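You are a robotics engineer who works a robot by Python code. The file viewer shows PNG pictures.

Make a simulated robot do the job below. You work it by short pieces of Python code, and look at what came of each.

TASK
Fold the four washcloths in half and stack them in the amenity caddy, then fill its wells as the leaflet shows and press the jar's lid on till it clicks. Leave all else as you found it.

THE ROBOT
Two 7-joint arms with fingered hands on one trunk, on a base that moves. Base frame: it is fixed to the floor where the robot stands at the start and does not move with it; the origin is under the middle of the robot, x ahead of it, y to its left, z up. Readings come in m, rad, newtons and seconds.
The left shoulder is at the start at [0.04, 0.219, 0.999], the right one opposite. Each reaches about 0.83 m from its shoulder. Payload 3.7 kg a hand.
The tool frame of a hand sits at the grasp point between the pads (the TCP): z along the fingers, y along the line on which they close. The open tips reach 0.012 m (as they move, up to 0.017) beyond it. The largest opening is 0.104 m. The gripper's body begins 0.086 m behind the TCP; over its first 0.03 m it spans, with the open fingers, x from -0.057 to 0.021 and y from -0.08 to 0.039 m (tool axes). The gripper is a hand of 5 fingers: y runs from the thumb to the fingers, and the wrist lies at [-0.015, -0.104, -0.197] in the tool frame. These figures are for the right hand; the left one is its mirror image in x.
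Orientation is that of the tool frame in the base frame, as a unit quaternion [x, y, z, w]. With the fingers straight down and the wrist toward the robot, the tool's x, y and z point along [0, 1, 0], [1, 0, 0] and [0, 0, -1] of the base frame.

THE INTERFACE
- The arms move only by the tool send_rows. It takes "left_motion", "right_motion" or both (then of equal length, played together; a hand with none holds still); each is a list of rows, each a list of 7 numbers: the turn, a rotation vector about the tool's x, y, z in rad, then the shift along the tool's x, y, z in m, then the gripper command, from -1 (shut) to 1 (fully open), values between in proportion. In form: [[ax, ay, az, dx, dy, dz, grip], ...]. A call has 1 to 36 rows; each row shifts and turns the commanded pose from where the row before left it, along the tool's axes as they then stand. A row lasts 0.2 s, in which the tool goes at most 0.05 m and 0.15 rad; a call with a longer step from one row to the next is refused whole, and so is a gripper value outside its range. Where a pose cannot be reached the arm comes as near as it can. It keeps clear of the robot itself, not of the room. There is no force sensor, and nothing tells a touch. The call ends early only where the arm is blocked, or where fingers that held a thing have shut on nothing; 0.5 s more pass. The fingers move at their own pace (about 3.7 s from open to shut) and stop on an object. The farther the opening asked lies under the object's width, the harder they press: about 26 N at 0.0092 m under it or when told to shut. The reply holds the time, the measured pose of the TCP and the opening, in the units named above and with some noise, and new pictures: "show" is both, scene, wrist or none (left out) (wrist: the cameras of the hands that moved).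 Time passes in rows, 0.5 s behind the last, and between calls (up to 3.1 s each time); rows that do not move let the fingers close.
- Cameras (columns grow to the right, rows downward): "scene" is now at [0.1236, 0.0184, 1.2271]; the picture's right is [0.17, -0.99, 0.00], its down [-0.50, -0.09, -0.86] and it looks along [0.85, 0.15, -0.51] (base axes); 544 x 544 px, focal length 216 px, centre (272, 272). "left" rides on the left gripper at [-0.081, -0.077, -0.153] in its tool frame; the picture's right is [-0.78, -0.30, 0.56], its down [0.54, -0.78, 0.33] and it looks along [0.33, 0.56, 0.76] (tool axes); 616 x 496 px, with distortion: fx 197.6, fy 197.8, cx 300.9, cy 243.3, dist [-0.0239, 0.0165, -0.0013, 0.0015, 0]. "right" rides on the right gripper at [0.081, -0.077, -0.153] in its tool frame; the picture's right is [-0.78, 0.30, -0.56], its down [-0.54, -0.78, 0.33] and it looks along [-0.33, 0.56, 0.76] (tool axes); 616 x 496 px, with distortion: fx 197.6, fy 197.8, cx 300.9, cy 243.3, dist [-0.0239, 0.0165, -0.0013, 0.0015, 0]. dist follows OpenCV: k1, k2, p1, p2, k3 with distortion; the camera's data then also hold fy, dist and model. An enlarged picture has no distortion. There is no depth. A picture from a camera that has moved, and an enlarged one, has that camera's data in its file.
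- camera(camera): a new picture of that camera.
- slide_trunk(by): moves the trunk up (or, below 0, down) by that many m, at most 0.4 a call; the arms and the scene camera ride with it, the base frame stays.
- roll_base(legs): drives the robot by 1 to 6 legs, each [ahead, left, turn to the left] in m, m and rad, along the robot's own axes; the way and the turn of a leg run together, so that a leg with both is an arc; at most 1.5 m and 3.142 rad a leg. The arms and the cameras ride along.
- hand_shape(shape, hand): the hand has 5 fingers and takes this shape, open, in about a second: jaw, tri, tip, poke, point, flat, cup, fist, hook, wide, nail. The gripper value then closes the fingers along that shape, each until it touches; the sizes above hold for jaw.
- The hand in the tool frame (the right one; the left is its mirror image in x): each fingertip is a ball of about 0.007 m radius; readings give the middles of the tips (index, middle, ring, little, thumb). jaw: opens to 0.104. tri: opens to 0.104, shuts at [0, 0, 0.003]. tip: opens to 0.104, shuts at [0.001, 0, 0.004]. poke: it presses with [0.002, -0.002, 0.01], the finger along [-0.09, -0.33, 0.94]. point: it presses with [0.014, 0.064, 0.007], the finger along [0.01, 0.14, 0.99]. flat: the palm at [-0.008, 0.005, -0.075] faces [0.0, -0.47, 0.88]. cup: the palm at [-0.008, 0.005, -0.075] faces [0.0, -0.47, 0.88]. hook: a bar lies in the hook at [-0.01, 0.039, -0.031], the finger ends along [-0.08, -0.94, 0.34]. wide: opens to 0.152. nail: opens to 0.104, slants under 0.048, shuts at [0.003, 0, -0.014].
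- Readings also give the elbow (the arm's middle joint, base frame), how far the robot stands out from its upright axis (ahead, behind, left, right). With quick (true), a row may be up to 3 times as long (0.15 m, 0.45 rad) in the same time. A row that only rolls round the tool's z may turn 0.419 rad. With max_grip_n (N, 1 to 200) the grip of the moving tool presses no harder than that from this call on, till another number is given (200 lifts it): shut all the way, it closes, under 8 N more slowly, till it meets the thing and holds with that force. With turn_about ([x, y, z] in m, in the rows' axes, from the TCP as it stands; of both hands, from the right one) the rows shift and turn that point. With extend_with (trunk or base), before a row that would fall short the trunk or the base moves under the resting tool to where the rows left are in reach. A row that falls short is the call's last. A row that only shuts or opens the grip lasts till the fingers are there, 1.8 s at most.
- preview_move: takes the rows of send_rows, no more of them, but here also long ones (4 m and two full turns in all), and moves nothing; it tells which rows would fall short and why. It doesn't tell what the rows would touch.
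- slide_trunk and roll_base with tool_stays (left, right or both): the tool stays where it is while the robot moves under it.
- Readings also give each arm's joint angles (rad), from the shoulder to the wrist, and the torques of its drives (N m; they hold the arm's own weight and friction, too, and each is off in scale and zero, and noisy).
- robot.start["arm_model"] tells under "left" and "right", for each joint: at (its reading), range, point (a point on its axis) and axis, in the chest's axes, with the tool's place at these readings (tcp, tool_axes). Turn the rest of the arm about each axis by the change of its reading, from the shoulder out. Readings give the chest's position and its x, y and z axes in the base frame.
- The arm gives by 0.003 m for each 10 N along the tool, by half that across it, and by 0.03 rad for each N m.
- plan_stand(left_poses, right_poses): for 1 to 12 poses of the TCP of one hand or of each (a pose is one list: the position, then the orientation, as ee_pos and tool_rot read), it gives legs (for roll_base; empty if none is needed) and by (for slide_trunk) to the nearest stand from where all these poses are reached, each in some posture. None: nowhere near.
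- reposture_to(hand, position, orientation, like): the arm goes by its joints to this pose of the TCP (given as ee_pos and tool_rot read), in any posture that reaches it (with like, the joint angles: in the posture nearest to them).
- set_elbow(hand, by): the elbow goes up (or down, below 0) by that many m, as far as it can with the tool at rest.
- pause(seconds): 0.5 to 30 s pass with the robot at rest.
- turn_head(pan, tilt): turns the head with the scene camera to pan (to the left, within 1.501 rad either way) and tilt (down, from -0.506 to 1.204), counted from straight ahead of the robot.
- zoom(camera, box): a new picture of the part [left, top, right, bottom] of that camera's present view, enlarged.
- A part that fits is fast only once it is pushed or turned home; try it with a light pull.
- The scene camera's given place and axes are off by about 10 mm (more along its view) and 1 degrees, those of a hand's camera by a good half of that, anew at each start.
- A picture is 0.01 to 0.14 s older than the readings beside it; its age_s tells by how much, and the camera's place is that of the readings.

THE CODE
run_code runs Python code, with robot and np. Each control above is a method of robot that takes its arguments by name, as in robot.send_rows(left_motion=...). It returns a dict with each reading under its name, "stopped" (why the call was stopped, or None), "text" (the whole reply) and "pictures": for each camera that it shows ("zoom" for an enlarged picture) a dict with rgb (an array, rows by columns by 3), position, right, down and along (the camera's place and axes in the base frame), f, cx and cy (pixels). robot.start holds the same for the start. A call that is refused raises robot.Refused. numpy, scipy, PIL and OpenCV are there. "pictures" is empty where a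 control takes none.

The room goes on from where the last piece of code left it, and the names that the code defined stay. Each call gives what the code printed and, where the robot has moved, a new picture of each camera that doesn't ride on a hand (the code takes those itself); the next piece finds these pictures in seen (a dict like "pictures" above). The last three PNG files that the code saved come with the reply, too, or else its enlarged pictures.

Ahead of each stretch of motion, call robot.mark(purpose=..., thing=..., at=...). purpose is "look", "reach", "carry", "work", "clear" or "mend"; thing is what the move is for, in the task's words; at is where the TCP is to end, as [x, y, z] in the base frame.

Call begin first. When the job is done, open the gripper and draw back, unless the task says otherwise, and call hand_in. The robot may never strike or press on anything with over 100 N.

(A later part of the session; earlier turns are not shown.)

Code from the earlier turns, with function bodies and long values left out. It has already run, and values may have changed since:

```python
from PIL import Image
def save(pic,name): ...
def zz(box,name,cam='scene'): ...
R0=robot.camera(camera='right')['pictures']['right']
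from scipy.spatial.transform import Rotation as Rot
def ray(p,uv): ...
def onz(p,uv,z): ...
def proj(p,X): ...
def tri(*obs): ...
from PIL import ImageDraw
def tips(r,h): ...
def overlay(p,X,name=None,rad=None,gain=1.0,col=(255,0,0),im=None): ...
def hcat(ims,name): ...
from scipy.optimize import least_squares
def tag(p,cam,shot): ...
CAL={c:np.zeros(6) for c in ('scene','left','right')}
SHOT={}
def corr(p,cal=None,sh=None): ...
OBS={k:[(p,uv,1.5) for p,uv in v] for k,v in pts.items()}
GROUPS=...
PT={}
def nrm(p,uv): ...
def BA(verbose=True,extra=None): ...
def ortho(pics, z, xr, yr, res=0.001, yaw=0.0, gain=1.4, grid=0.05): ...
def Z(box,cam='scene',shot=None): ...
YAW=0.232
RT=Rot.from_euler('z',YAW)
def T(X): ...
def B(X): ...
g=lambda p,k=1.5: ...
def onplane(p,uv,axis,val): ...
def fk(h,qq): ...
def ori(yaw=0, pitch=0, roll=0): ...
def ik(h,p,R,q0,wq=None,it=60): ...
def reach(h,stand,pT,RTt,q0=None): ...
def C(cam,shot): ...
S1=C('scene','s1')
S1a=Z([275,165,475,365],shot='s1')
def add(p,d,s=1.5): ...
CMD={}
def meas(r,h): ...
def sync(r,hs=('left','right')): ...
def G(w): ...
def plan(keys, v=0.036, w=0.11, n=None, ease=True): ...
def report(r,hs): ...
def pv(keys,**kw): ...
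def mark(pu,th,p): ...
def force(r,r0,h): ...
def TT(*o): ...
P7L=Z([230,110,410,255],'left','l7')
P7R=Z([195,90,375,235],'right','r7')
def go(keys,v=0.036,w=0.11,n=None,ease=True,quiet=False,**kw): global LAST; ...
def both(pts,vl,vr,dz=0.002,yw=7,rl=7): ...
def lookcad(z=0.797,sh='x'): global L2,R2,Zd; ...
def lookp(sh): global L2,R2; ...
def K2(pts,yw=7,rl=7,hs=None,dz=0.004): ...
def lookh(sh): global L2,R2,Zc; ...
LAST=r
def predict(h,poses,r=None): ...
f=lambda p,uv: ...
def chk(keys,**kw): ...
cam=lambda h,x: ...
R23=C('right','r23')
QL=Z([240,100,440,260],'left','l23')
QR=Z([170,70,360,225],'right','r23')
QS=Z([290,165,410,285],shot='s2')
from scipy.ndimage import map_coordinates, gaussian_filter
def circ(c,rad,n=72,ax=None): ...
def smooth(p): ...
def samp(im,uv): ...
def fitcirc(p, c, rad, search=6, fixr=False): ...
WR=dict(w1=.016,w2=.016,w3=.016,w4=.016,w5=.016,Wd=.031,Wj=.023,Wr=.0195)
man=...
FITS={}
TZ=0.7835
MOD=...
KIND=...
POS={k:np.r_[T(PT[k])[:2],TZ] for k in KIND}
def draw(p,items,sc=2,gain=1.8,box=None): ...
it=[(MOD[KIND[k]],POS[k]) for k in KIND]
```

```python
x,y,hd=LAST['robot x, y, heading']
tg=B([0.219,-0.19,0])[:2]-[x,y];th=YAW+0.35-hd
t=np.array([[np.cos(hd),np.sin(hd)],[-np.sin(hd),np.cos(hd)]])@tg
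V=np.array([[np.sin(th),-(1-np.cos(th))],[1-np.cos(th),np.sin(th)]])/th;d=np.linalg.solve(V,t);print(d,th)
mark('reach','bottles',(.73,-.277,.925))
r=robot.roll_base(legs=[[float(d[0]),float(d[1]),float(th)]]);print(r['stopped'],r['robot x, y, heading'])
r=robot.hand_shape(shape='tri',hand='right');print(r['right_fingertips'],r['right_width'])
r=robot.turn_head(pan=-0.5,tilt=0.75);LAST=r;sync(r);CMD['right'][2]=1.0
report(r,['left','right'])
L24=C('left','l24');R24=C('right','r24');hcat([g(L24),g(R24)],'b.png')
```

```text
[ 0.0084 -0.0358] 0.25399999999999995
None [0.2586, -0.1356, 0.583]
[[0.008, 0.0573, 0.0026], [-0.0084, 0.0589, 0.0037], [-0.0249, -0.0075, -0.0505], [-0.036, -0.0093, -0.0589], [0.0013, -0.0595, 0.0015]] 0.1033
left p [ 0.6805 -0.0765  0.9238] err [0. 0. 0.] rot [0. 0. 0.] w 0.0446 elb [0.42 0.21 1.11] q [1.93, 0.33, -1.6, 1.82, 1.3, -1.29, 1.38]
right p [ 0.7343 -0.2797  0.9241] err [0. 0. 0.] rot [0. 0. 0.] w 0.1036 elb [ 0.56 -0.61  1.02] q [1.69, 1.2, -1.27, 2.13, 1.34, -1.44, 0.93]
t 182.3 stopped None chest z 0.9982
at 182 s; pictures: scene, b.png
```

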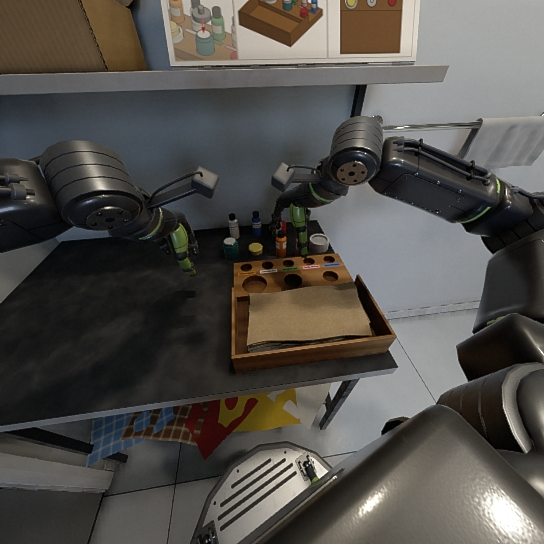

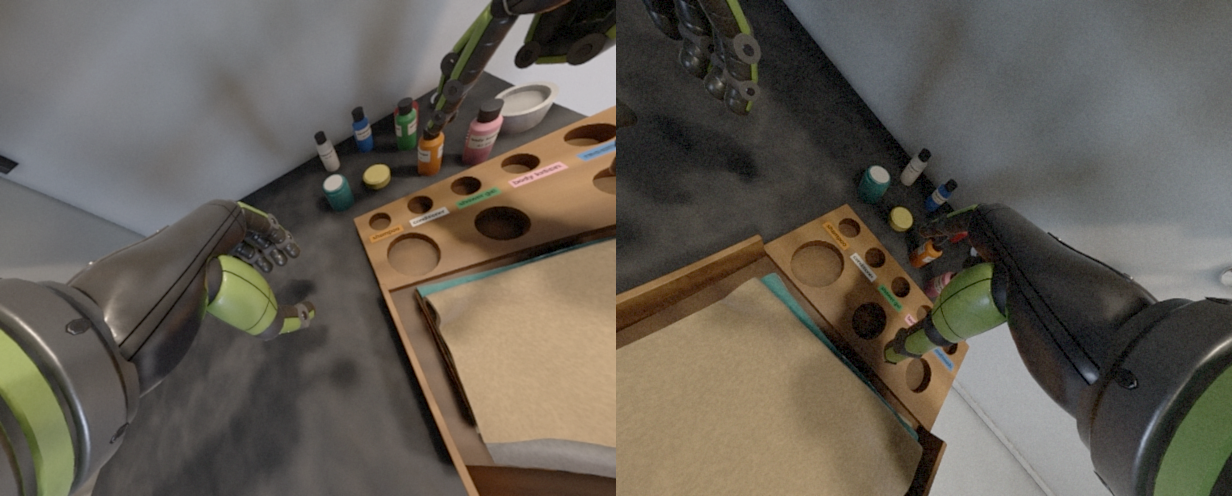

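```python
Za=Z([400,0,616,175],'left','l24');Zs2=Z([380,260,540,470],'left','l24');hcat([g(Za,2),g(Zs2,2)],'a.png')
S25=Z([210,150,390,330],shot='s3');g(S25,1.8).save('b.png')
for k in WR:
    try:
        c,rad,px,rms,fr=fitcirc(S25,PT[k],dict(WR,Wr=.02)[k],8);print(k,T(c)-T(PT[k]),round(rad,4),round(rms,2))
    except Exception as e: print(k,e)
```

```text
w1 [-0.0006 -0.0008  0.    ] 0.0159 0.04
w2 [-0.0005 -0.0005  0.    ] 0.016 0.21
w3 [-0.0005 -0.0005  0.    ] 0.0159 0.03
w4 [-0.0006 -0.0003  0.    ] 0.016 0.19
w5 [-0.0008 -0.0003  0.    ] 0.0159 0.02
Wd [-0.0004 -0.0005  0.    ] 0.0308 0.13
Wj [-0.0001 -0.0003  0.    ] 0.023 0.04
Wr [-0.0006 -0.0001  0.    ] 0.0199 0.01
at 182 s; pictures: a.png, b.png
```

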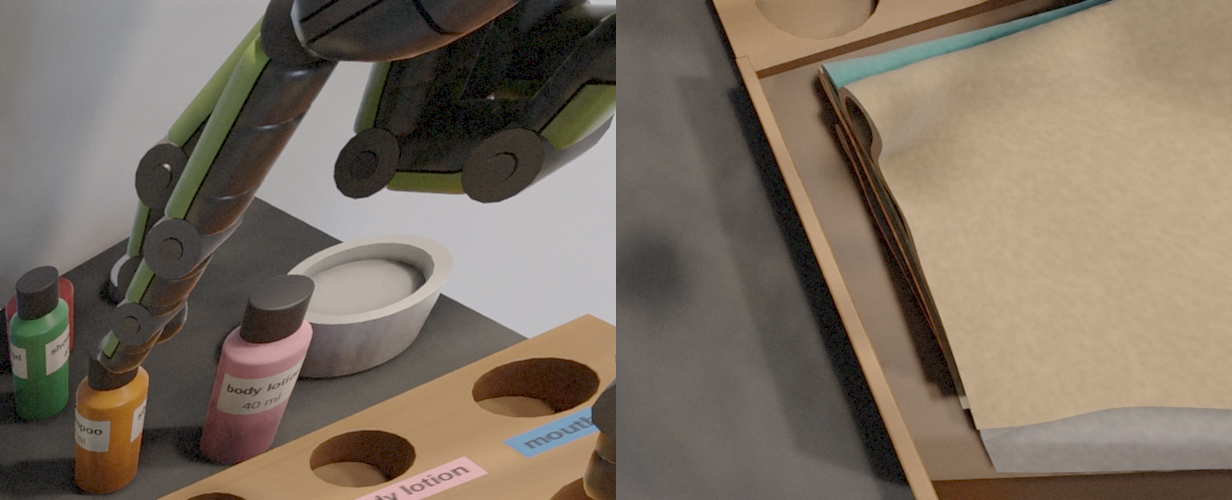

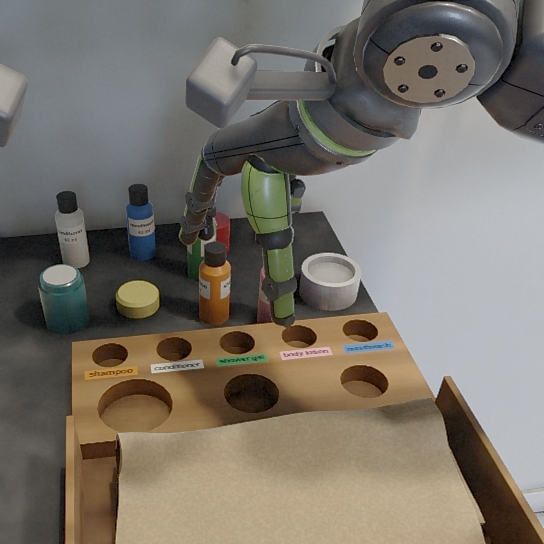

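```python
def totool(p,uv,r,h,axis,val):
    o,d=ray(corr(p),uv);R=Rot.from_quat(r[h+'_tool_rot']);o=R.inv().apply(o-np.array(r[h+'_ee_pos']));d=R.inv().apply(d);return o+d*(val-o[axis])/d[axis]
for nm,uv,x in [('itip',(112,360),.008),('iDIP',(132,323),.016),('iPIP',(173,248),.016),('iMCP',(295,30),.016),('mPIP',(160,173),0),('rPIP',(367,163),-.018),('rDIP',(504,165),-.018)]: print(nm,totool(Za,uv,LAST,'right',0,x))
OB=ori(10,0,0)
keys={'left':[((.70,.02,.89),ori(0,0,0),None),((.71,.085,.85),ori(-5,0,0),None)],'right':[((.82,-.283,.905),OB,G(.06)),((.849,-.283,.888),OB,G(.048))]}
chk(keys,n=[6,4]);pv(keys,n=[6,4])
```

```text
itip [0.008  0.0601 0.01  ]
iDIP [ 0.016   0.049  -0.0115]
iPIP [ 0.016   0.0409 -0.0345]
iMCP [ 0.016   0.0256 -0.0763]
mPIP [ 0.      0.06   -0.0414]
rPIP [-0.018   0.0205 -0.0365]
rDIP [-0.018  -0.0044 -0.0378]
left handle 0.143 table 0.285 maxv 0.281 ikerr 0.0000 end elbow [0.37 0.28 1.05] margins [1.04 0.75 0.88 0.7  1.54 0.73 1.66]
right handle 1.000 table 0.228 maxv -0.559 ikerr 0.0000 end elbow [ 0.6  -0.56  1.01] margins [1.28 1.39 1.19 0.42 1.55 0.52 2.03]
10 rows: every row is in reach
left fingertips at the last pose, as now bent (base frame): [[0.701, 0.244, 0.846], [0.699, 0.261, 0.846], [0.696, 0.278, 0.85], [0.697, 0.293, 0.862], [0.642, 0.242, 0.847]]
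right fingertips at the last pose, as now bent (base frame): [[0.941, -0.049, 0.886], [0.949, -0.065, 0.885], [0.893, -0.105, 0.943], [0.898, -0.116, 0.949], [0.837, -0.103, 0.886]]
at 182 s; pictures: scene
```

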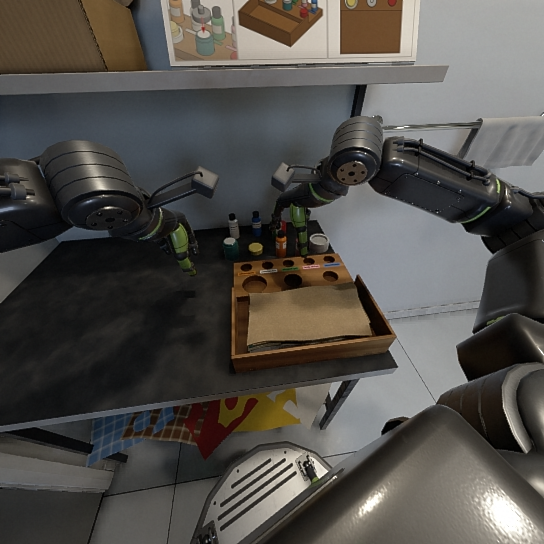

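```python
mark('reach','shampoo bottle',(.849,-.283,.838))
r=go(keys,n=[6,4],max_grip_n=12)
print(r['right_fingertips'])
def zat(cam,X,shot,half=0.06,asp=None):
    # enlarged picture centred on table-frame point X
    p=C(cam,shot);q=corr(p);Xb=B(X);uv=proj(q,Xb)[0];dist=np.linalg.norm(Xb-q['position']);cs=(Xb-q['position'])@q['along']/dist
    s=max(half/dist*p['f']/cs**1.5,40);H,W=p['rgb'].shape[:2];a=1.0 if cam=='scene' else 616/496
    sx,sy=min(s*a,W/2),min(s,H/2);cx=np.clip(uv[0],sx,W-sx);cy=np.clip(uv[1],sy,H-sy)
    return Z([int(cx-sx),int(cy-sy),int(cx+sx),int(cy+sy)],cam,shot)
def tipring(r,h='right'): return [([(0,.007)],T(t)) for t in tips(r,h)[[0,1,4]]]
NS=[30]
def look3(X,items,half=0.06,cams=('right','left','scene'),sc=1):
    NS[0]+=1;P={c:zat(c,X,c[0]+str(NS[0]),half) for c in cams}
    hcat([draw(P[c],items,sc=sc) for c in cams],'a.png');return P
P=look3([.849,-.283,.845],[(MOD['bottle'],POS['orange'])]+tipring(r))
```

```text
left p [0.7103 0.0855 0.8494] err [ 0.3  0.5 -0.6] rot [-0.1  0.2 -0. ] w 0.0446 elb [0.37 0.28 1.05] q [1.76, 0.65, -1.67, 1.7, 1.32, -1.05, 0.72]
right p [ 0.8488 -0.2825  0.8883] err [-0.2  0.5  0.3] rot [-0.1  0.1 -0. ] w 0.0495 elb [ 0.6  -0.56  1.01] q [1.61, 1.0, -1.34, 1.73, 1.13, -1.42, 0.89]
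t 184.8 stopped None chest z 0.9989
[[0.009, 0.0307, 0.0032], [-0.0086, 0.0308, 0.0044], [-0.0241, -0.0069, -0.0555], [-0.0367, -0.0076, -0.0619], [-0.0002, -0.0346, 0.0033]]
at 185 s; pictures: scene, a.png
```

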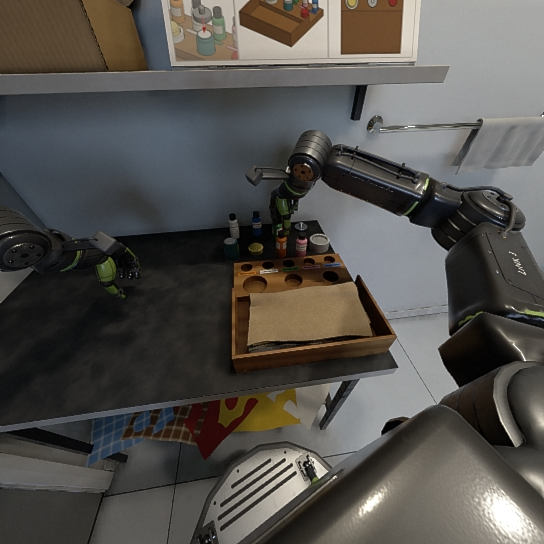

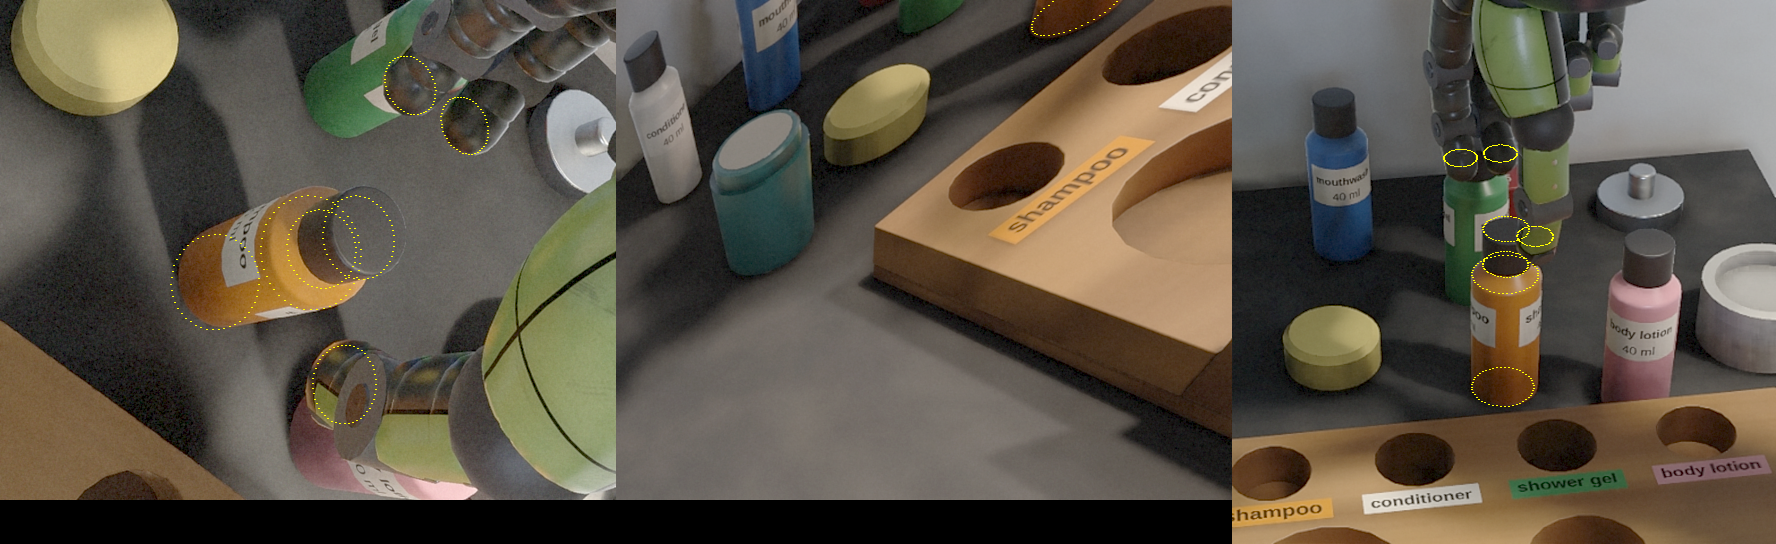

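```python
from scipy.spatial import ConvexHull
def ring3(c,ax,z,rad,n=60):
    ax=np.array(ax,float);ax/=np.linalg.norm(ax);e1=np.cross(ax,[0,1,0]);e1/=np.linalg.norm(e1);e2=np.cross(ax,e1)
    a=np.linspace(0,2*np.pi,n,endpoint=False);return B(np.array(c)+z*ax+rad*(np.cos(a)[:,None]*e1+np.sin(a)[:,None]*e2))
def outline(q,c,ax,rings,step=4.0):
    # silhouette of the hull of two rings: 3D anchor points (ring a, index, ring b, index, t), pixels and outward normals
    X=np.concatenate([ring3(c,ax,z,rd) for z,rd in rings]);uv=proj(q,X);hv=ConvexHull(uv).vertices;A=[]
    for i,j in zip(hv,np.roll(hv,-1)):
        L=np.linalg.norm(uv[j]-uv[i]);n=max(1,int(L/step));d=(uv[j]-uv[i])/max(L,1e-9)
        for t in (np.arange(n)+.5)/n: A.append((i,j,t,d[1],-d[0]))
    return np.array(A)
def evalo(q,c,ax,rings,A):
    X=np.concatenate([ring3(c,ax,z,rd) for z,rd in rings]);i,j,t=A[:,0].astype(int),A[:,1].astype(int),A[:,2:3]
    P=X[i]*(1-t)+X[j]*t;return proj(q,P),P
def chroma(c): return c/ (np.linalg.norm(c,axis=-1,keepdims=True)+1e-6)
def edges(p,uv,nr,s,ref=None,tol=0.09):
    im=smooth(p);H,W=im.shape[:2];ts=np.arange(-s,s+.01,.25);P=uv[:,None]+ts[None,:,None]*nr[:,None]
    a=samp(im,P-1.0*nr[:,None]);b=samp(im,P+1.0*nr[:,None]);gm=np.linalg.norm(a-b,axis=-1)
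    if ref is not None:
        ins=samp(im,P-3.0*nr[:,None]);out=samp(im,P+3.0*nr[:,None])
        di=np.linalg.norm(chroma(ins)-chroma(ref),axis=-1);gm=gm*(di<tol)
    k=gm.argmax(1);wt=gm.max(1);ok=(k>0)&(k<len(ts)-1)&(uv[:,0]>4)&(uv[:,0]<W-5)&(uv[:,1]>4)&(uv[:,1]<H-5)&(wt>0.015)
    return uv+ts[k][:,None]*nr,np.minimum(wt/0.05,1)*ok
def fitcyl(pics,c,rings,ax=(0,0,1),free='xy',s0=12,zsel=None,ref=None,pri=None,tol=0.09):
    # pics: list of pictures; c table frame. free: x y z (shift), a b (tilt about the point pri['piv'] above c)
    c=np.array(c,float);ax=np.array(ax,float);x=np.zeros(5);piv=0.05
    sig=np.array([(pri or {}).get(k,0.01 if k in 'xyz' else 0.05) if k in free else 1e-6 for k in 'xyzab'])
    def pose(x):
        a=ax+np.array([x[3],x[4],0]);a/=np.linalg.norm(a);return c+x[:3]+piv*(ax-a),a
    for s in (s0,s0*.6,max(3,s0*.3),2.5):
        D=[]
        for p in pics:
            q=corr(p);cc,a=pose(x);A=outline(q,cc,a,rings);uv,P=evalo(q,cc,a,rings,A);hz=(T(P)-cc)@a
            rf=None
            if ref is not None:
                v=samp(smooth(p),uv-5*A[:,3:5]);rf=np.median(v,0) if ref is True else np.array(ref)
            E,w=edges(p,uv,A[:,3:5],s,rf,tol)
            if zsel: w=w*(hz>=zsel[0]-1e-4)*(hz<=zsel[1]+1e-4)
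            D.append((q,A,E,w))
        def f(x):
            cc,a=pose(x);return np.concatenate([w*((evalo(q,cc,a,rings,A)[0]-E)*A[:,3:5]).sum(1) for q,A,E,w in D]+[3*x/sig])
        o=least_squares(f,x,loss='cauchy',f_scale=1.0,x_scale=np.array([1e-3]*3+[1e-2]*2));x=o.x
    cc,a=pose(x);inl=[round(float(np.mean((np.abs(((evalo(q,cc,a,rings,A)[0]-E)*A[:,3:5]).sum(1))<1.2)&(w>0))),2) for q,A,E,w in D]
    return cc,a,inl
BODY=[(0,.014),(.061,.014)];CAP=[(.066,.0095),(.0835,.0095)]
for cam in ('right','scene'):
    print(cam,fitcyl([P[cam]],POS['orange'],BODY,ref=True),fitcyl([P[cam]],POS['orange'],CAP))
print(fitcyl([P['right']],POS['orange'],BODY,free='xyz',ref=True),fitcyl([P['right'],P['scene']],POS['orange'],BODY,free='xyz',ref=True))
Lw=C('left','l31');g(Lw).save('a.png')
Za=Z([400,0,616,175],'left','l31');g(Za,2).save('b.png')
```

```text
right (array([ 0.8508, -0.2849,  0.7835]), array([-0., -0.,  1.]), [0.35]) (array([ 0.852 , -0.2849,  0.7835]), array([0., 0., 1.]), [0.38])
scene (array([ 0.8493, -0.2836,  0.7835]), array([-0., -0.,  1.]), [0.3]) (array([ 0.8492, -0.2836,  0.7835]), array([0., 0., 1.]), [0.66])
(array([ 0.8467, -0.2803,  0.7969]), array([-0.,  0.,  1.]), [0.4]) (array([ 0.8511, -0.285 ,  0.7821]), array([-0., -0.,  1.]), [0.33, 0.3])
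at 185 s; pictures: a.png, b.png
```

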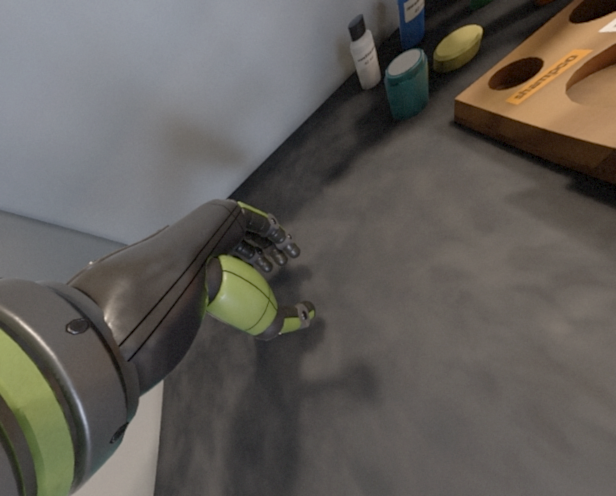

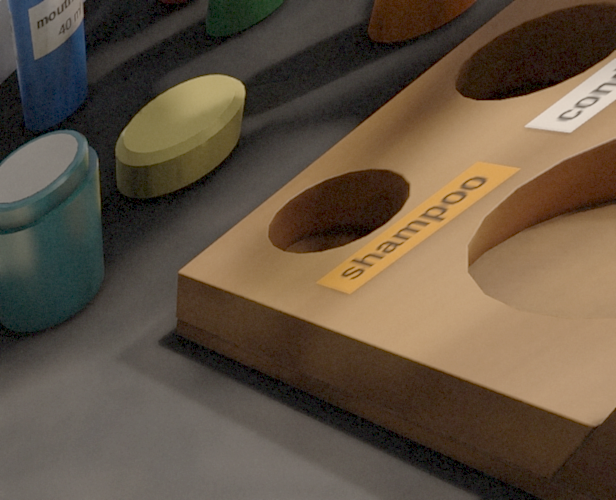

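```python
def campose(h,p,R):
    sg=-1 if h=='left' else 1
    base=L24 if h=='left' else R24;r=REF
    Rr=Rot.from_quat(r[h+'_tool_rot']);q=dict(base);Rn=RT*R
    q['position']=B(p)+Rn.apply(Rr.inv().apply(base['position']-np.array(r[h+'_ee_pos'])))
    for k in ('right','down','along'): q[k]=Rn.apply(Rr.inv().apply(base[k]))
    q['shot']=None;return corr(q)
REF=LAST;L24=C('left','l31');R24=C('right','r31')
tg=np.array([T(PT[k])+[0,0,dz] for k in ('w1','w5','Wd','Wr') for dz in (0,.05)]+[[.97,-.14,.86],[.98,-.38,.8]])
for p,o in [((.71,.06,.86),(-20,20,-10)),((.70,.05,.86),(-25,25,-15)),((.70,.04,.85),(-10,25,-25))]:
    q=campose('left',np.array(p),ori(*o));uv=proj(q,B(tg));print(p,o,T(q['position']),np.round(uv.min(0)),np.round(uv.max(0)))
    chk({'left':[(p,ori(*o),None)]})
```

```text
(0.71, 0.06, 0.86) (-20, 20, -10) [0.5668 0.0512 0.9868] [321.   6.] [628. 172.]
left handle 0.107 table 0.266 maxv 0.314 ikerr 0.0000 end elbow [0.32 0.31 1.  ] margins [1.23 1.09 0.91 0.71 1.44 1.03 2.31]
(0.7, 0.05, 0.86) (-25, 25, -15) [0.5515 0.0721 0.9788] [305.  95.] [514. 194.]
left handle 0.106 table 0.255 maxv 0.319 ikerr 0.0000 end elbow [0.31 0.32 0.98] margins [1.23 1.09 0.91 0.72 1.13 1.03 2.32]
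(0.7, 0.04, 0.85) (-10, 25, -25) [0.554  0.0528 0.9732] [328. 125.] [591. 218.]
left handle 0.106 table 0.258 maxv 0.321 ikerr 0.0000 end elbow [0.3  0.32 0.98] margins [1.24 1.09 0.91 0.64 1.56 1.03 2.27]
at 185 s; pictures: none, as the robot has not moved
```

```python
keys={'left':[((.745,.05,.86),ori(-25,25,-15),None)],'right':[((.8515,-.285,.838),None,G(.044))]}
chk(keys,n=[6])
r=go(keys,n=[6],max_grip_n=12)
r=go({'right':[(None,None,-1)]},n=[1]);print(r['right_fingertips'])
P=look3([.851,-.285,.83],[(MOD['bottle'],[.851,-.285,TZ])]+tipring(r))
```

```text
left handle 0.121 table 0.226 maxv 0.301 ikerr 0.0000 end elbow [0.35 0.3  0.97] margins [1.24 1.08 0.91 0.81 1.05 1.04 2.33]
right handle 1.000 table 0.208 maxv -0.559 ikerr 0.0000 end elbow [ 0.6  -0.56  0.99] margins [1.37 1.4  1.18 0.76 1.74 0.6  2.07]
left p [0.7455 0.0504 0.8597] err [ 0.5  0.4 -0.3] rot [ 0.  -0.1  0.2] w 0.0446 elb [0.35 0.3  0.97] q [1.44, 0.75, -1.44, 1.59, 1.8, -0.54, -0.09]
right p [ 0.851  -0.284   0.8384] err [-0.5  1.   0.4] rot [-0.1  0.1 -0. ] w 0.0446 elb [ 0.6  -0.56  1.  ] q [1.54, 1.02, -1.4, 1.75, 1.06, -1.31, 0.94]
t 186.6 stopped None chest z 0.9991
right p [ 0.8508 -0.2839  0.8378] err [-0.7  1.1 -0.2] rot [-0.1  0.1 -0. ] w 0.0251 elb [ 0.6  -0.56  1.  ] q [1.54, 1.02, -1.4, 1.76, 1.06, -1.31, 0.94]
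t 188.3 stopped None chest z 0.9991
[[0.0097, 0.0181, 0.004], [-0.0076, 0.0182, 0.0042], [-0.0251, -0.0069, -0.0605], [-0.0365, -0.0085, -0.0655], [0.0, -0.0187, 0.0033]]
at 188 s; pictures: scene, a.png
```

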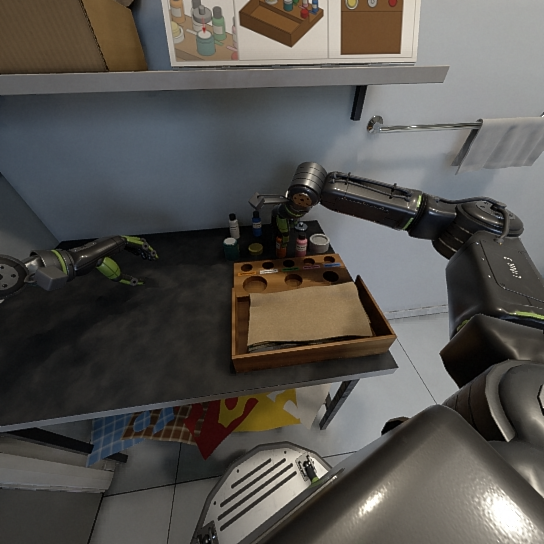

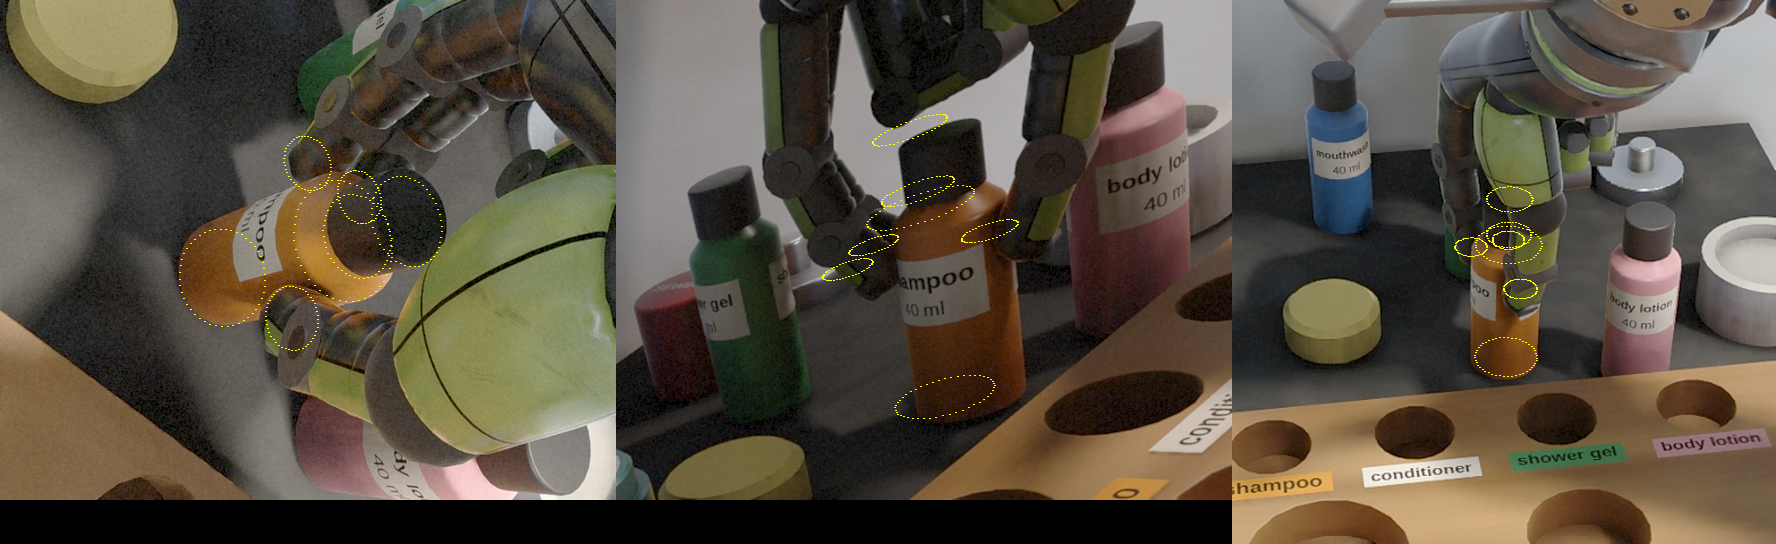

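```python
W={k:T(PT[k]) for k in WR};WR['Wr']=.02
for k in W: W[k][2]=0.8103
mark('carry','shampoo bottle',(.7785,-.177,.845))
r=go({'right':[((.85,-.284,.872),None,None),((.80,-.205,.882),None,None),((.7785,-.177,.8705),None,None)]},v=[.016,.03,.012])
HOLD=np.array([0.0002,-0.001,-0.0543])
def held(r): return meas(r,'right')[0]+HOLD
P=look3(W['w1']+[0,0,.02],[(MOD['bottle'],held(r)),([(0,.016)],W['w1'])],half=0.05)
print(r['right_width'])
```

```text
right p [ 0.7776 -0.1756  0.8705] err [-0.9  1.4  0. ] rot [-0.2  0.  -0. ] w 0.0238 elb [ 0.63 -0.49  1.01] q [1.62, 0.77, -1.4, 1.9, 1.05, -1.57, 1.26]
t 191.0 stopped None chest z 0.998
0.0238
at 191 s; pictures: scene, a.png
```

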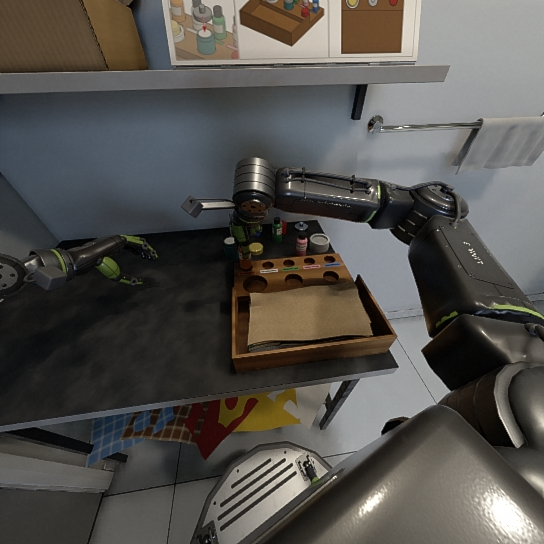

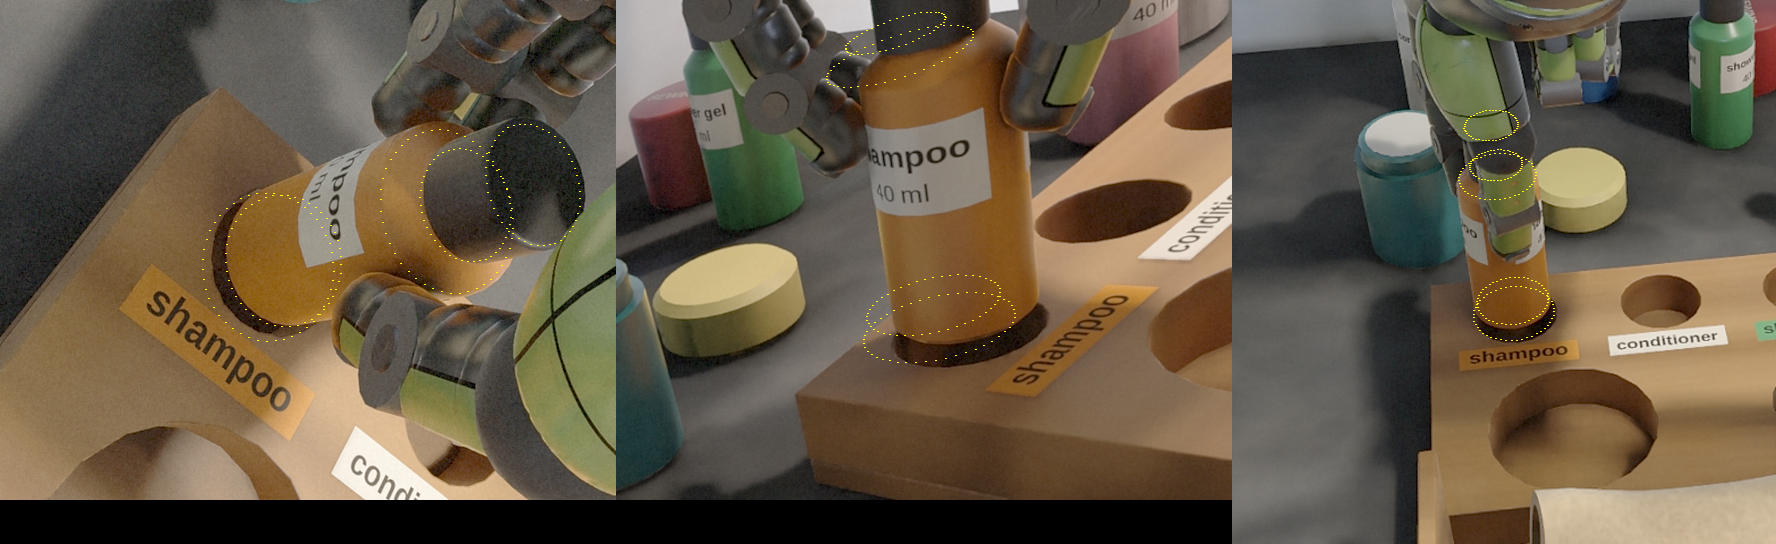

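```python
def calshot(p,corrs,name,sr=0.02,stt=0.005):
    # corrs: list of (base point, pixel)
    def f(x): 
        q=corr(p,None,x);return np.r_[np.concatenate([(proj(q,X)[0]-uv)/0.5 for X,uv in corrs]),x[:3]/sr,x[3:]/stt]
    o=least_squares(f,SHOT.get(name,np.zeros(6)),loss='soft_l1',x_scale=0.01);SHOT[name]=o.x;return o.x,np.abs(o.fun[:-6]).max()*0.5
pl=P['left'];pl['shot']='LF'
print(calshot(pl,[(B(W['w1']),proj(corr(pl),B(W['w1']))[0]+[31,3])],'LF'))
LW=Z([380,90,560,235],'left','LF')
cs=[]
for k in ['w2','w3','w4','Wd','Wj']:
    c,rad,px,rms,fr=fitcirc(LW,B(W[k]),WR[k],7,fixr=True);print(k,T(c)-W[k],round(rms,2),fr)
    if rms<0.4 and fr>0.7: cs.append((B(W[k]),px))
print(calshot(LW,cs,'LF'))
draw(LW,[([(0,WR[k])],W[k]) for k in W]+[(MOD[KIND[k]],POS[k]) for k in KIND if k!='orange']+[(MOD['bottle'],held(LAST))],sc=2).save('a.png')
```

```text
(array([ 0.0013, -0.0068,  0.0108,  0.0016,  0.0013,  0.0006]), np.float64(0.004242589204295655))
w2 [0.0004 0.0001 0.    ] 0.26 1.0
w3 [0.0004 0.     0.    ] 0.25 1.0
w4 [ 0.0008 -0.0002  0.    ] 0.24 1.0
Wd [ 0.0006 -0.0001  0.    ] 0.22 0.9722222222222222
Wj [ 0.0009 -0.0003  0.    ] 0.25 1.0
(array([ 0.0041, -0.0076,  0.0101,  0.0004,  0.0018,  0.0018]), np.float64(0.33458217283885006))
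at 191 s; pictures: a.png
```

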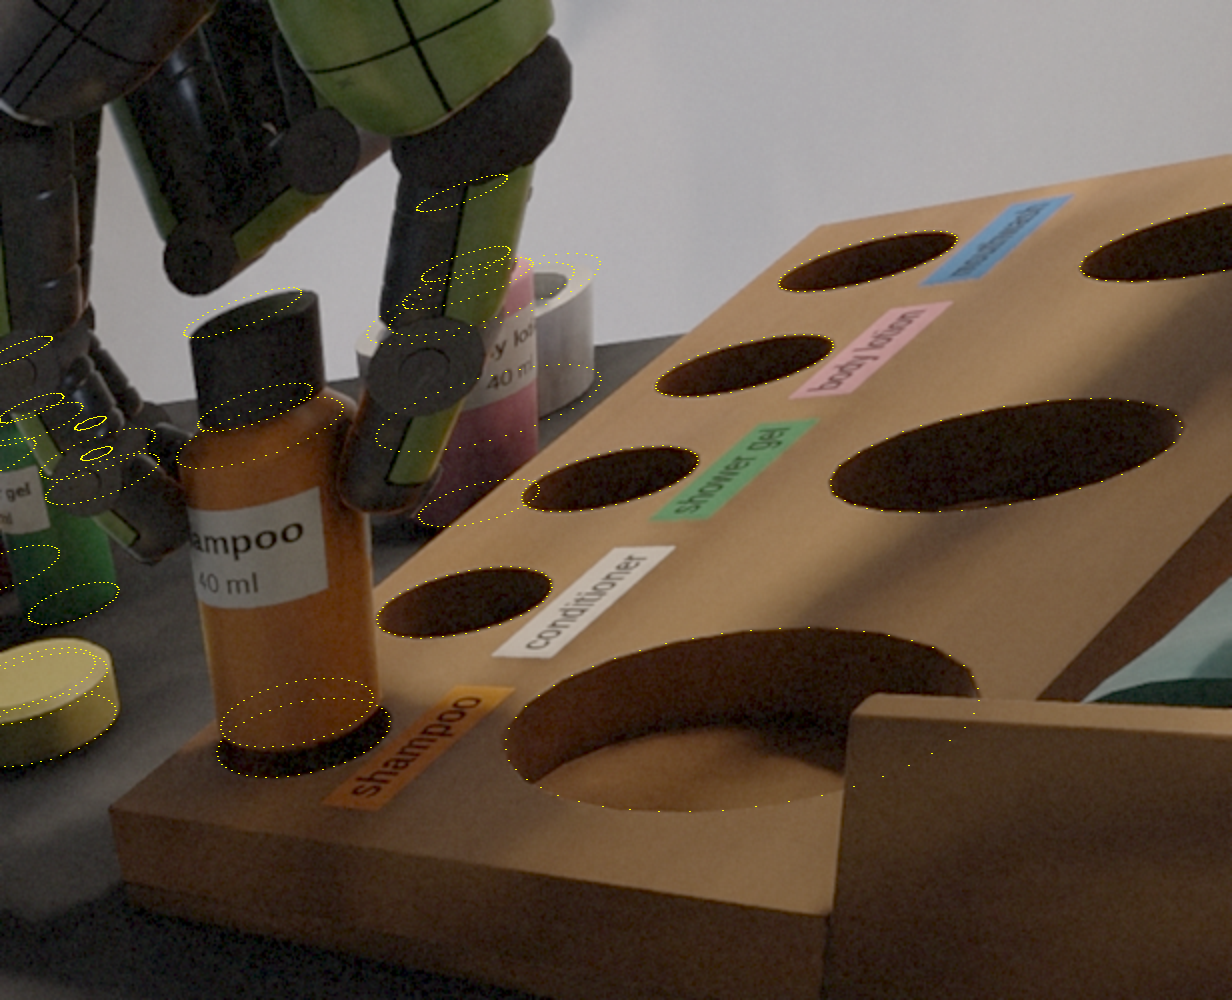

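```python
def look3(X,items,half=0.06,cams=('right','left','scene'),sc=1):
    NS[0]+=1;P={c:zat(c,X,{'left':'LF','scene':'SF'}.get(c,'r%d'%NS[0]),half) for c in cams}
    hcat([draw(P[c],items,sc=sc) for c in cams],'a.png');return P
SW=Z([215,235,365,320],'scene','SF');cs=[]
for k in ['w2','w3','w4','w5','Wd','Wj','Wr']:
    c,rad,px,rms,fr=fitcirc(SW,B(W[k]),WR[k],6,fixr=True)
    if rms<0.4 and fr>0.7: cs.append((B(W[k]),px))
print(len(cs),calshot(SW,cs,'SF',0.005,0.002))
P['scene']['shot']='SF'
print(fitcyl([P['left'],P['scene']],held(LAST),BODY,free='xyzab',s0=8),held(LAST))
r0=LAST
r=go({'right':[((.778,-.177,.858),None,None),((.778,-.177,.8445),None,None)]},v=[.006,.007]);print(force(r,r0,'right'))
P=look3(W['w1']+[0,0,.02],[(MOD['bottle'],held(r)),([(0,.016)],W['w1'])],half=0.05)
```

```text
7 (array([ 0.    , -0.0008,  0.0017, -0.0005, -0.0002,  0.0002]), np.float64(0.24785150533216438))
(array([ 0.7767, -0.1745,  0.8159]), array([-0.0043, -0.0036,  1.    ]), [0.39, 0.56]) [ 0.7778 -0.1766  0.8162]
right p [ 0.778  -0.1759  0.8453] err [0.  1.1 0.8] rot [-0.1 -0.1 -0. ] w 0.0238 elb [ 0.63 -0.5   1.  ] q [1.57, 0.78, -1.42, 1.91, 1.0, -1.54, 1.28]
t 192.2 stopped None chest z 0.998
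[0.9 0.4 0.6]
at 192 s; pictures: scene, a.png
```

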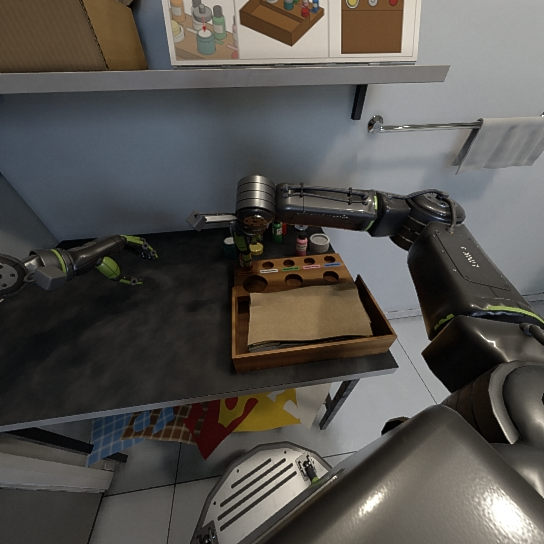

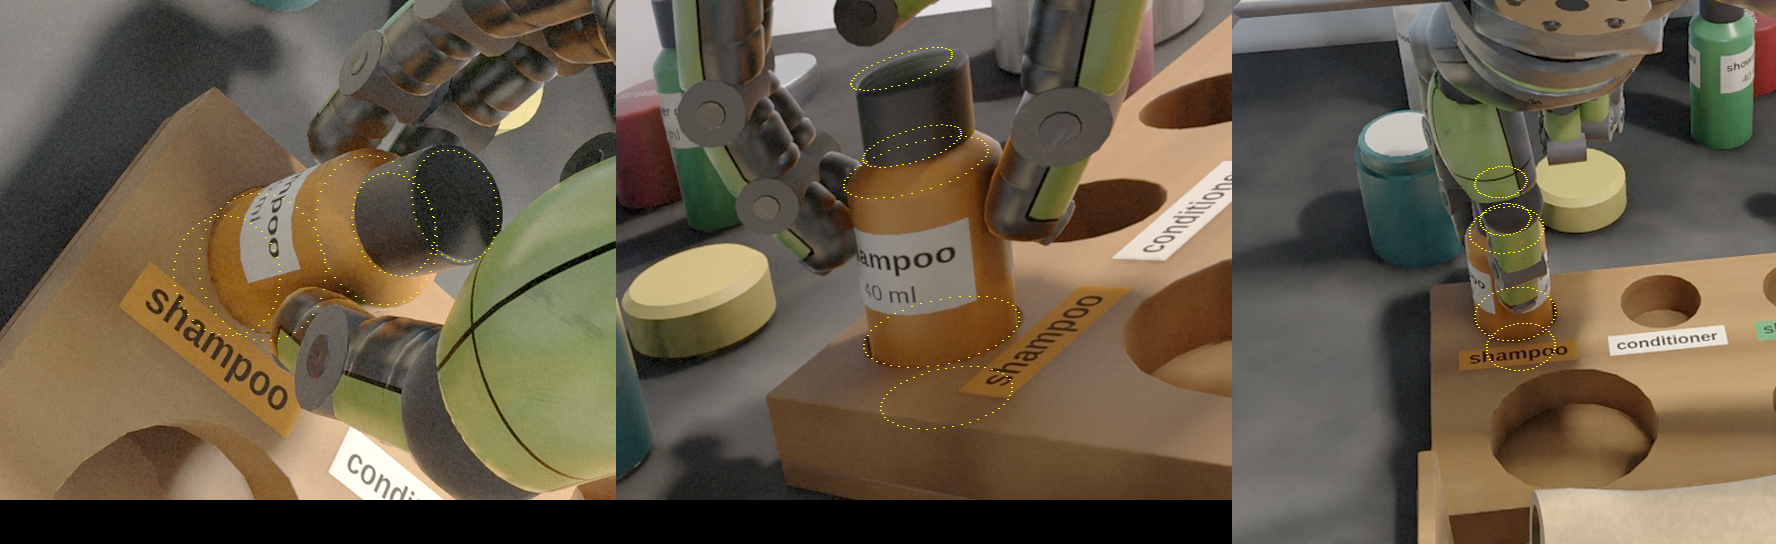

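```python
Sn=C('scene','SF');Zw=Z([335,70,415,150],'scene','SF');g(Zw,1.5).save('a.png')
def crop(p,box,sc=6): return g(p,1.5).crop(box).resize(((box[2]-box[0])*sc,(box[3]-box[1])*sc),Image.BICUBIC)
hcat([crop(R23,[500,60,600,180],4),crop(S1,[450,25,520,115],6)],'b.png')
```

```text
at 192 s; pictures: a.png, b.png
```

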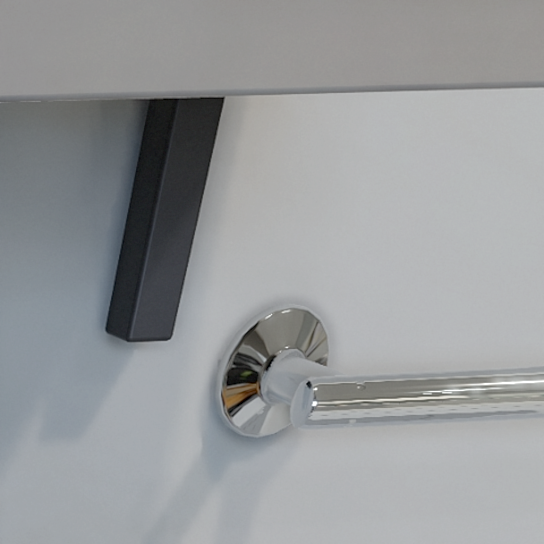

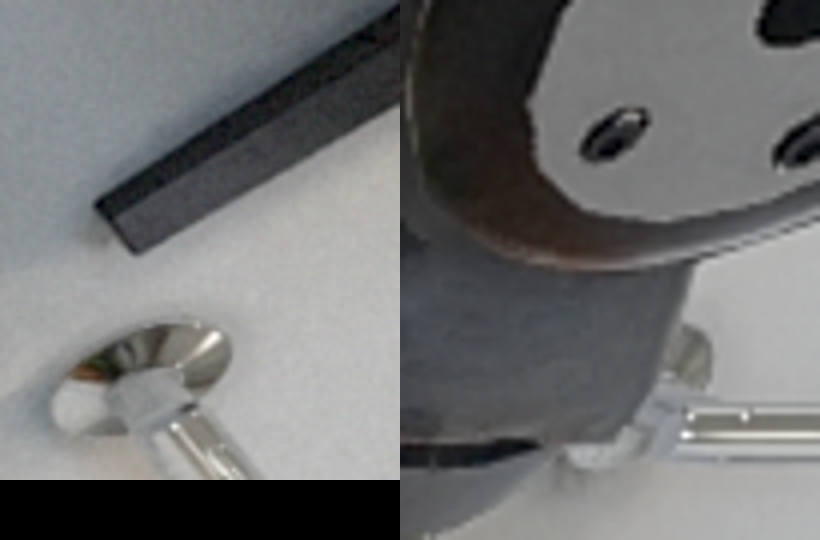

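```python
print('flange',TT((Zw,(273,371)),(R23,(500+142/4,60+378/4)),(R0,(436,103))))
print('bracket back',TT((Zw,(106,330)),(R23,(500+95/4,60+206/4))),TT((Zw,(106,330)),(R23,(500+95/4,60+206/4)),(R0,(429,79))))
print('bracket front',TT((Zw,(170,339)),(R23,(500+134/4,60+254/4)),(R0,(433,86))))
print('shelf',onplane(Zw,(272,95),0,0.775))
```

```text
flange (array([ 1.0419, -0.5873,  1.078 ]), [0.0018, 0.0021, 0.0009])
bracket back (array([ 1.057 , -0.5168,  1.0932]), [0.0027, 0.0027]) (array([ 1.0587, -0.5173,  1.093 ]), [0.0025, 0.0029, 0.0004])
bracket front (array([ 1.0425, -0.5364,  1.0926]), [0.001, 0.0024, 0.0021])
shelf [ 0.775  -0.4179  1.1811]
at 192 s; pictures: none, as the robot has not moved
```

```python
OFF=np.array([0.0018,-0.0016,0])   # told minus true, right hand
mark('clear','shampoo bottle',(.778,-.177,.893))
r=go({'right':[((.778,-.177,.8432),None,None),(None,None,G(.042)),(None,None,None)]},n=[1,1,1])
tw=POS['white']+OFF
mark('reach','conditioner bottle',(tw[0],tw[1],.838))
keys={'right':[((.778,-.177,.889),None,G(.046)),((.87,-.165,.895),None,None),((tw[0],tw[1],.886),None,None)]}
pv(keys,v=[.02,.036,.03])
r=go(keys,v=[.02,.036,.03])
P=look3(POS['white']+[0,0,.06],[(MOD['bottle'],POS['white'])])
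for cam in ('right','left','scene'): print(cam,fitcyl([P[cam]],POS['white'],BODY,s0=10),fitcyl([P[cam]],POS['white'],CAP,s0=10))
```

```text
right p [ 0.7777 -0.1763  0.8432] err [-0.3  0.7  0. ] rot [-0.2  0.  -0. ] w 0.0436 elb [ 0.63 -0.5   1.  ] q [1.57, 0.78, -1.42, 1.91, 0.99, -1.53, 1.28]
t 193.9 stopped None chest z 0.998
10 rows: every row is in reach
right fingertips at the last pose, as now bent (base frame): [[1.002, 0.101, 0.883], [1.009, 0.085, 0.883], [0.983, 0.056, 0.943], [0.987, 0.045, 0.95], [0.953, 0.07, 0.883]]
right p [ 0.9722 -0.1448  0.8869] err [-0.8  1.6  0.9] rot [-0.2  0.  -0. ] w 0.0455 elb [ 0.65 -0.37  1.03] q [1.65, 0.36, -1.37, 0.79, 1.09, -1.25, 0.62]
t 196.5 stopped None chest z 0.9996
right (array([ 0.9727, -0.1472,  0.7835]), array([-0., -0.,  1.]), [0.53]) (array([ 0.9736, -0.1476,  0.7835]), array([ 0., -0.,  1.]), [0.46])
left (array([ 0.9716, -0.1449,  0.7835]), array([-0., -0.,  1.]), [0.51]) (array([ 0.9726, -0.1448,  0.7835]), array([0., 0., 1.]), [0.49])
scene (array([ 0.9713, -0.1456,  0.7835]), array([-0.,  0.,  1.]), [0.51]) (array([ 0.9711, -0.1448,  0.7835]), array([-0., -0.,  1.]), [0.57])
at 197 s; pictures: scene, a.png
```

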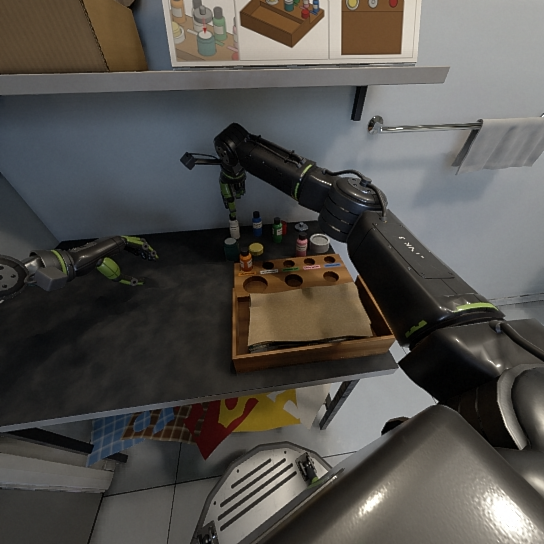

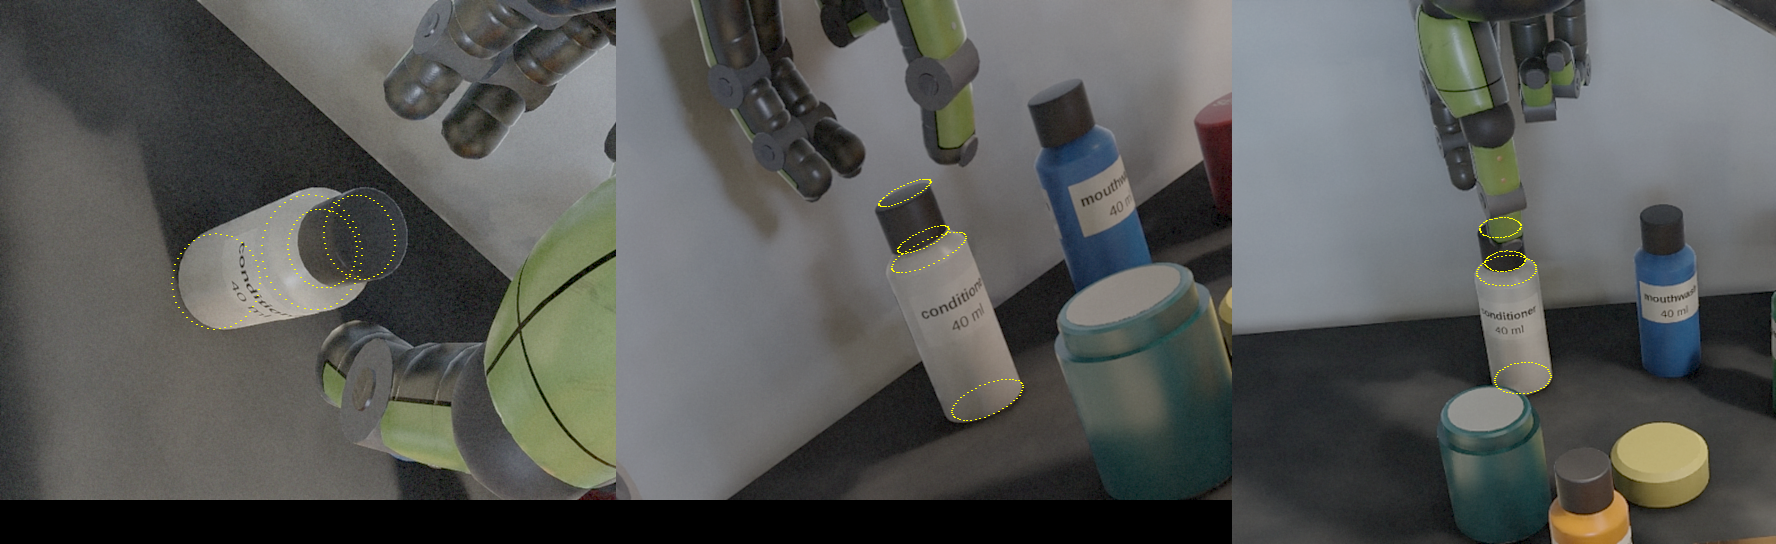

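```python
def trim(h='right'): CMD[h][0]=meas(LAST,h)[0]
def pick_bottle(name,word,xy,via,wk,force_n=12):
    global HOLD
    trim()
    mark('reach',word,(xy[0],xy[1],.838))
    r=go({'right':[((xy[0],xy[1],.838),None,G(.042))]},n=[4],max_grip_n=force_n,quiet=True)
    r=go({'right':[(None,None,-1)]},n=[1]);print(r['right_fingertips'])
    if not 0.02<r['right_width']<0.03: raise RuntimeError('grasp')
    HOLD=np.array([0,0,TZ-meas(r,'right')[0][2]])-OFF
    t=W[wk]+OFF;mark('carry',word,(t[0],t[1],.844))
    pts_=[((xy[0],xy[1],.885),None,None)]+[(p,None,None) for p in via]+[((t[0],t[1],.8165-HOLD[2]),None,None)]
    r=go({'right':pts_},v=[.018]+[.034]*len(via)+[.012])
    return hover(wk,MOD['bottle'],BODY)
def hover(wk,mod,body,half=0.05):
    global P
    P=look3(W[wk]+[0,0,.02],[(mod,held(LAST)),([(0,WR[wk])],W[wk])],half=half)
    c,a,inl=fitcyl([P['left'],P['scene']],held(LAST),body,free='xyzab',s0=8,pri=dict(z=.002))
    print('foot minus well (left+scene) mm',np.round((c-W[wk])*1000,1),'axis',a,inl)
    cw=T(fitcirc(P['right'],B(W[wk]+OFF),WR[wk],5,fixr=True)[0]);c2,a2,i2=fitcyl([P['right']],held(LAST)+OFF,body,free='xy',s0=8,zsel=(0,0.02))
    print('own camera mm',np.round((c2-cw)*1000,1),i2)
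    return c-W[wk]
d=pick_bottle('white','conditioner bottle',(.973,-.147),[(.88,-.197,.893),(.795,-.233,.888)],'w2')
```

```text
right p [ 0.9736 -0.1479  0.8374] err [ 0.6 -0.9 -0.6] rot [-0.2  0.  -0. ] w 0.0241 elb [ 0.65 -0.37  1.  ] q [1.56, 0.39, -1.38, 0.84, 1.04, -1.18, 0.67]
t 199.9 stopped None chest z 0.9995
[[0.0091, 0.0184, 0.0039], [-0.0093, 0.016, 0.0032], [-0.0248, -0.0086, -0.0608], [-0.0367, -0.0083, -0.0661], [0.0001, -0.0208, 0.0033]]
right p [ 0.779  -0.2373  0.8701] err [ 0.3 -1.3 -0.3] rot [-0.2  0.  -0.1] w 0.0224 elb [ 0.61 -0.55  1.01] q [1.6, 0.96, -1.37, 1.99, 1.08, -1.53, 1.17]
t 203.0 stopped None chest z 0.9966
foot minus well (left+scene) mm [-1.8  0.1  7.5] axis [0.0172 0.0254 0.9995] [0.32, 0.52]
own camera mm [-1.  -1.8  5.9] [0.24]
at 203 s; pictures: scene, a.png
```

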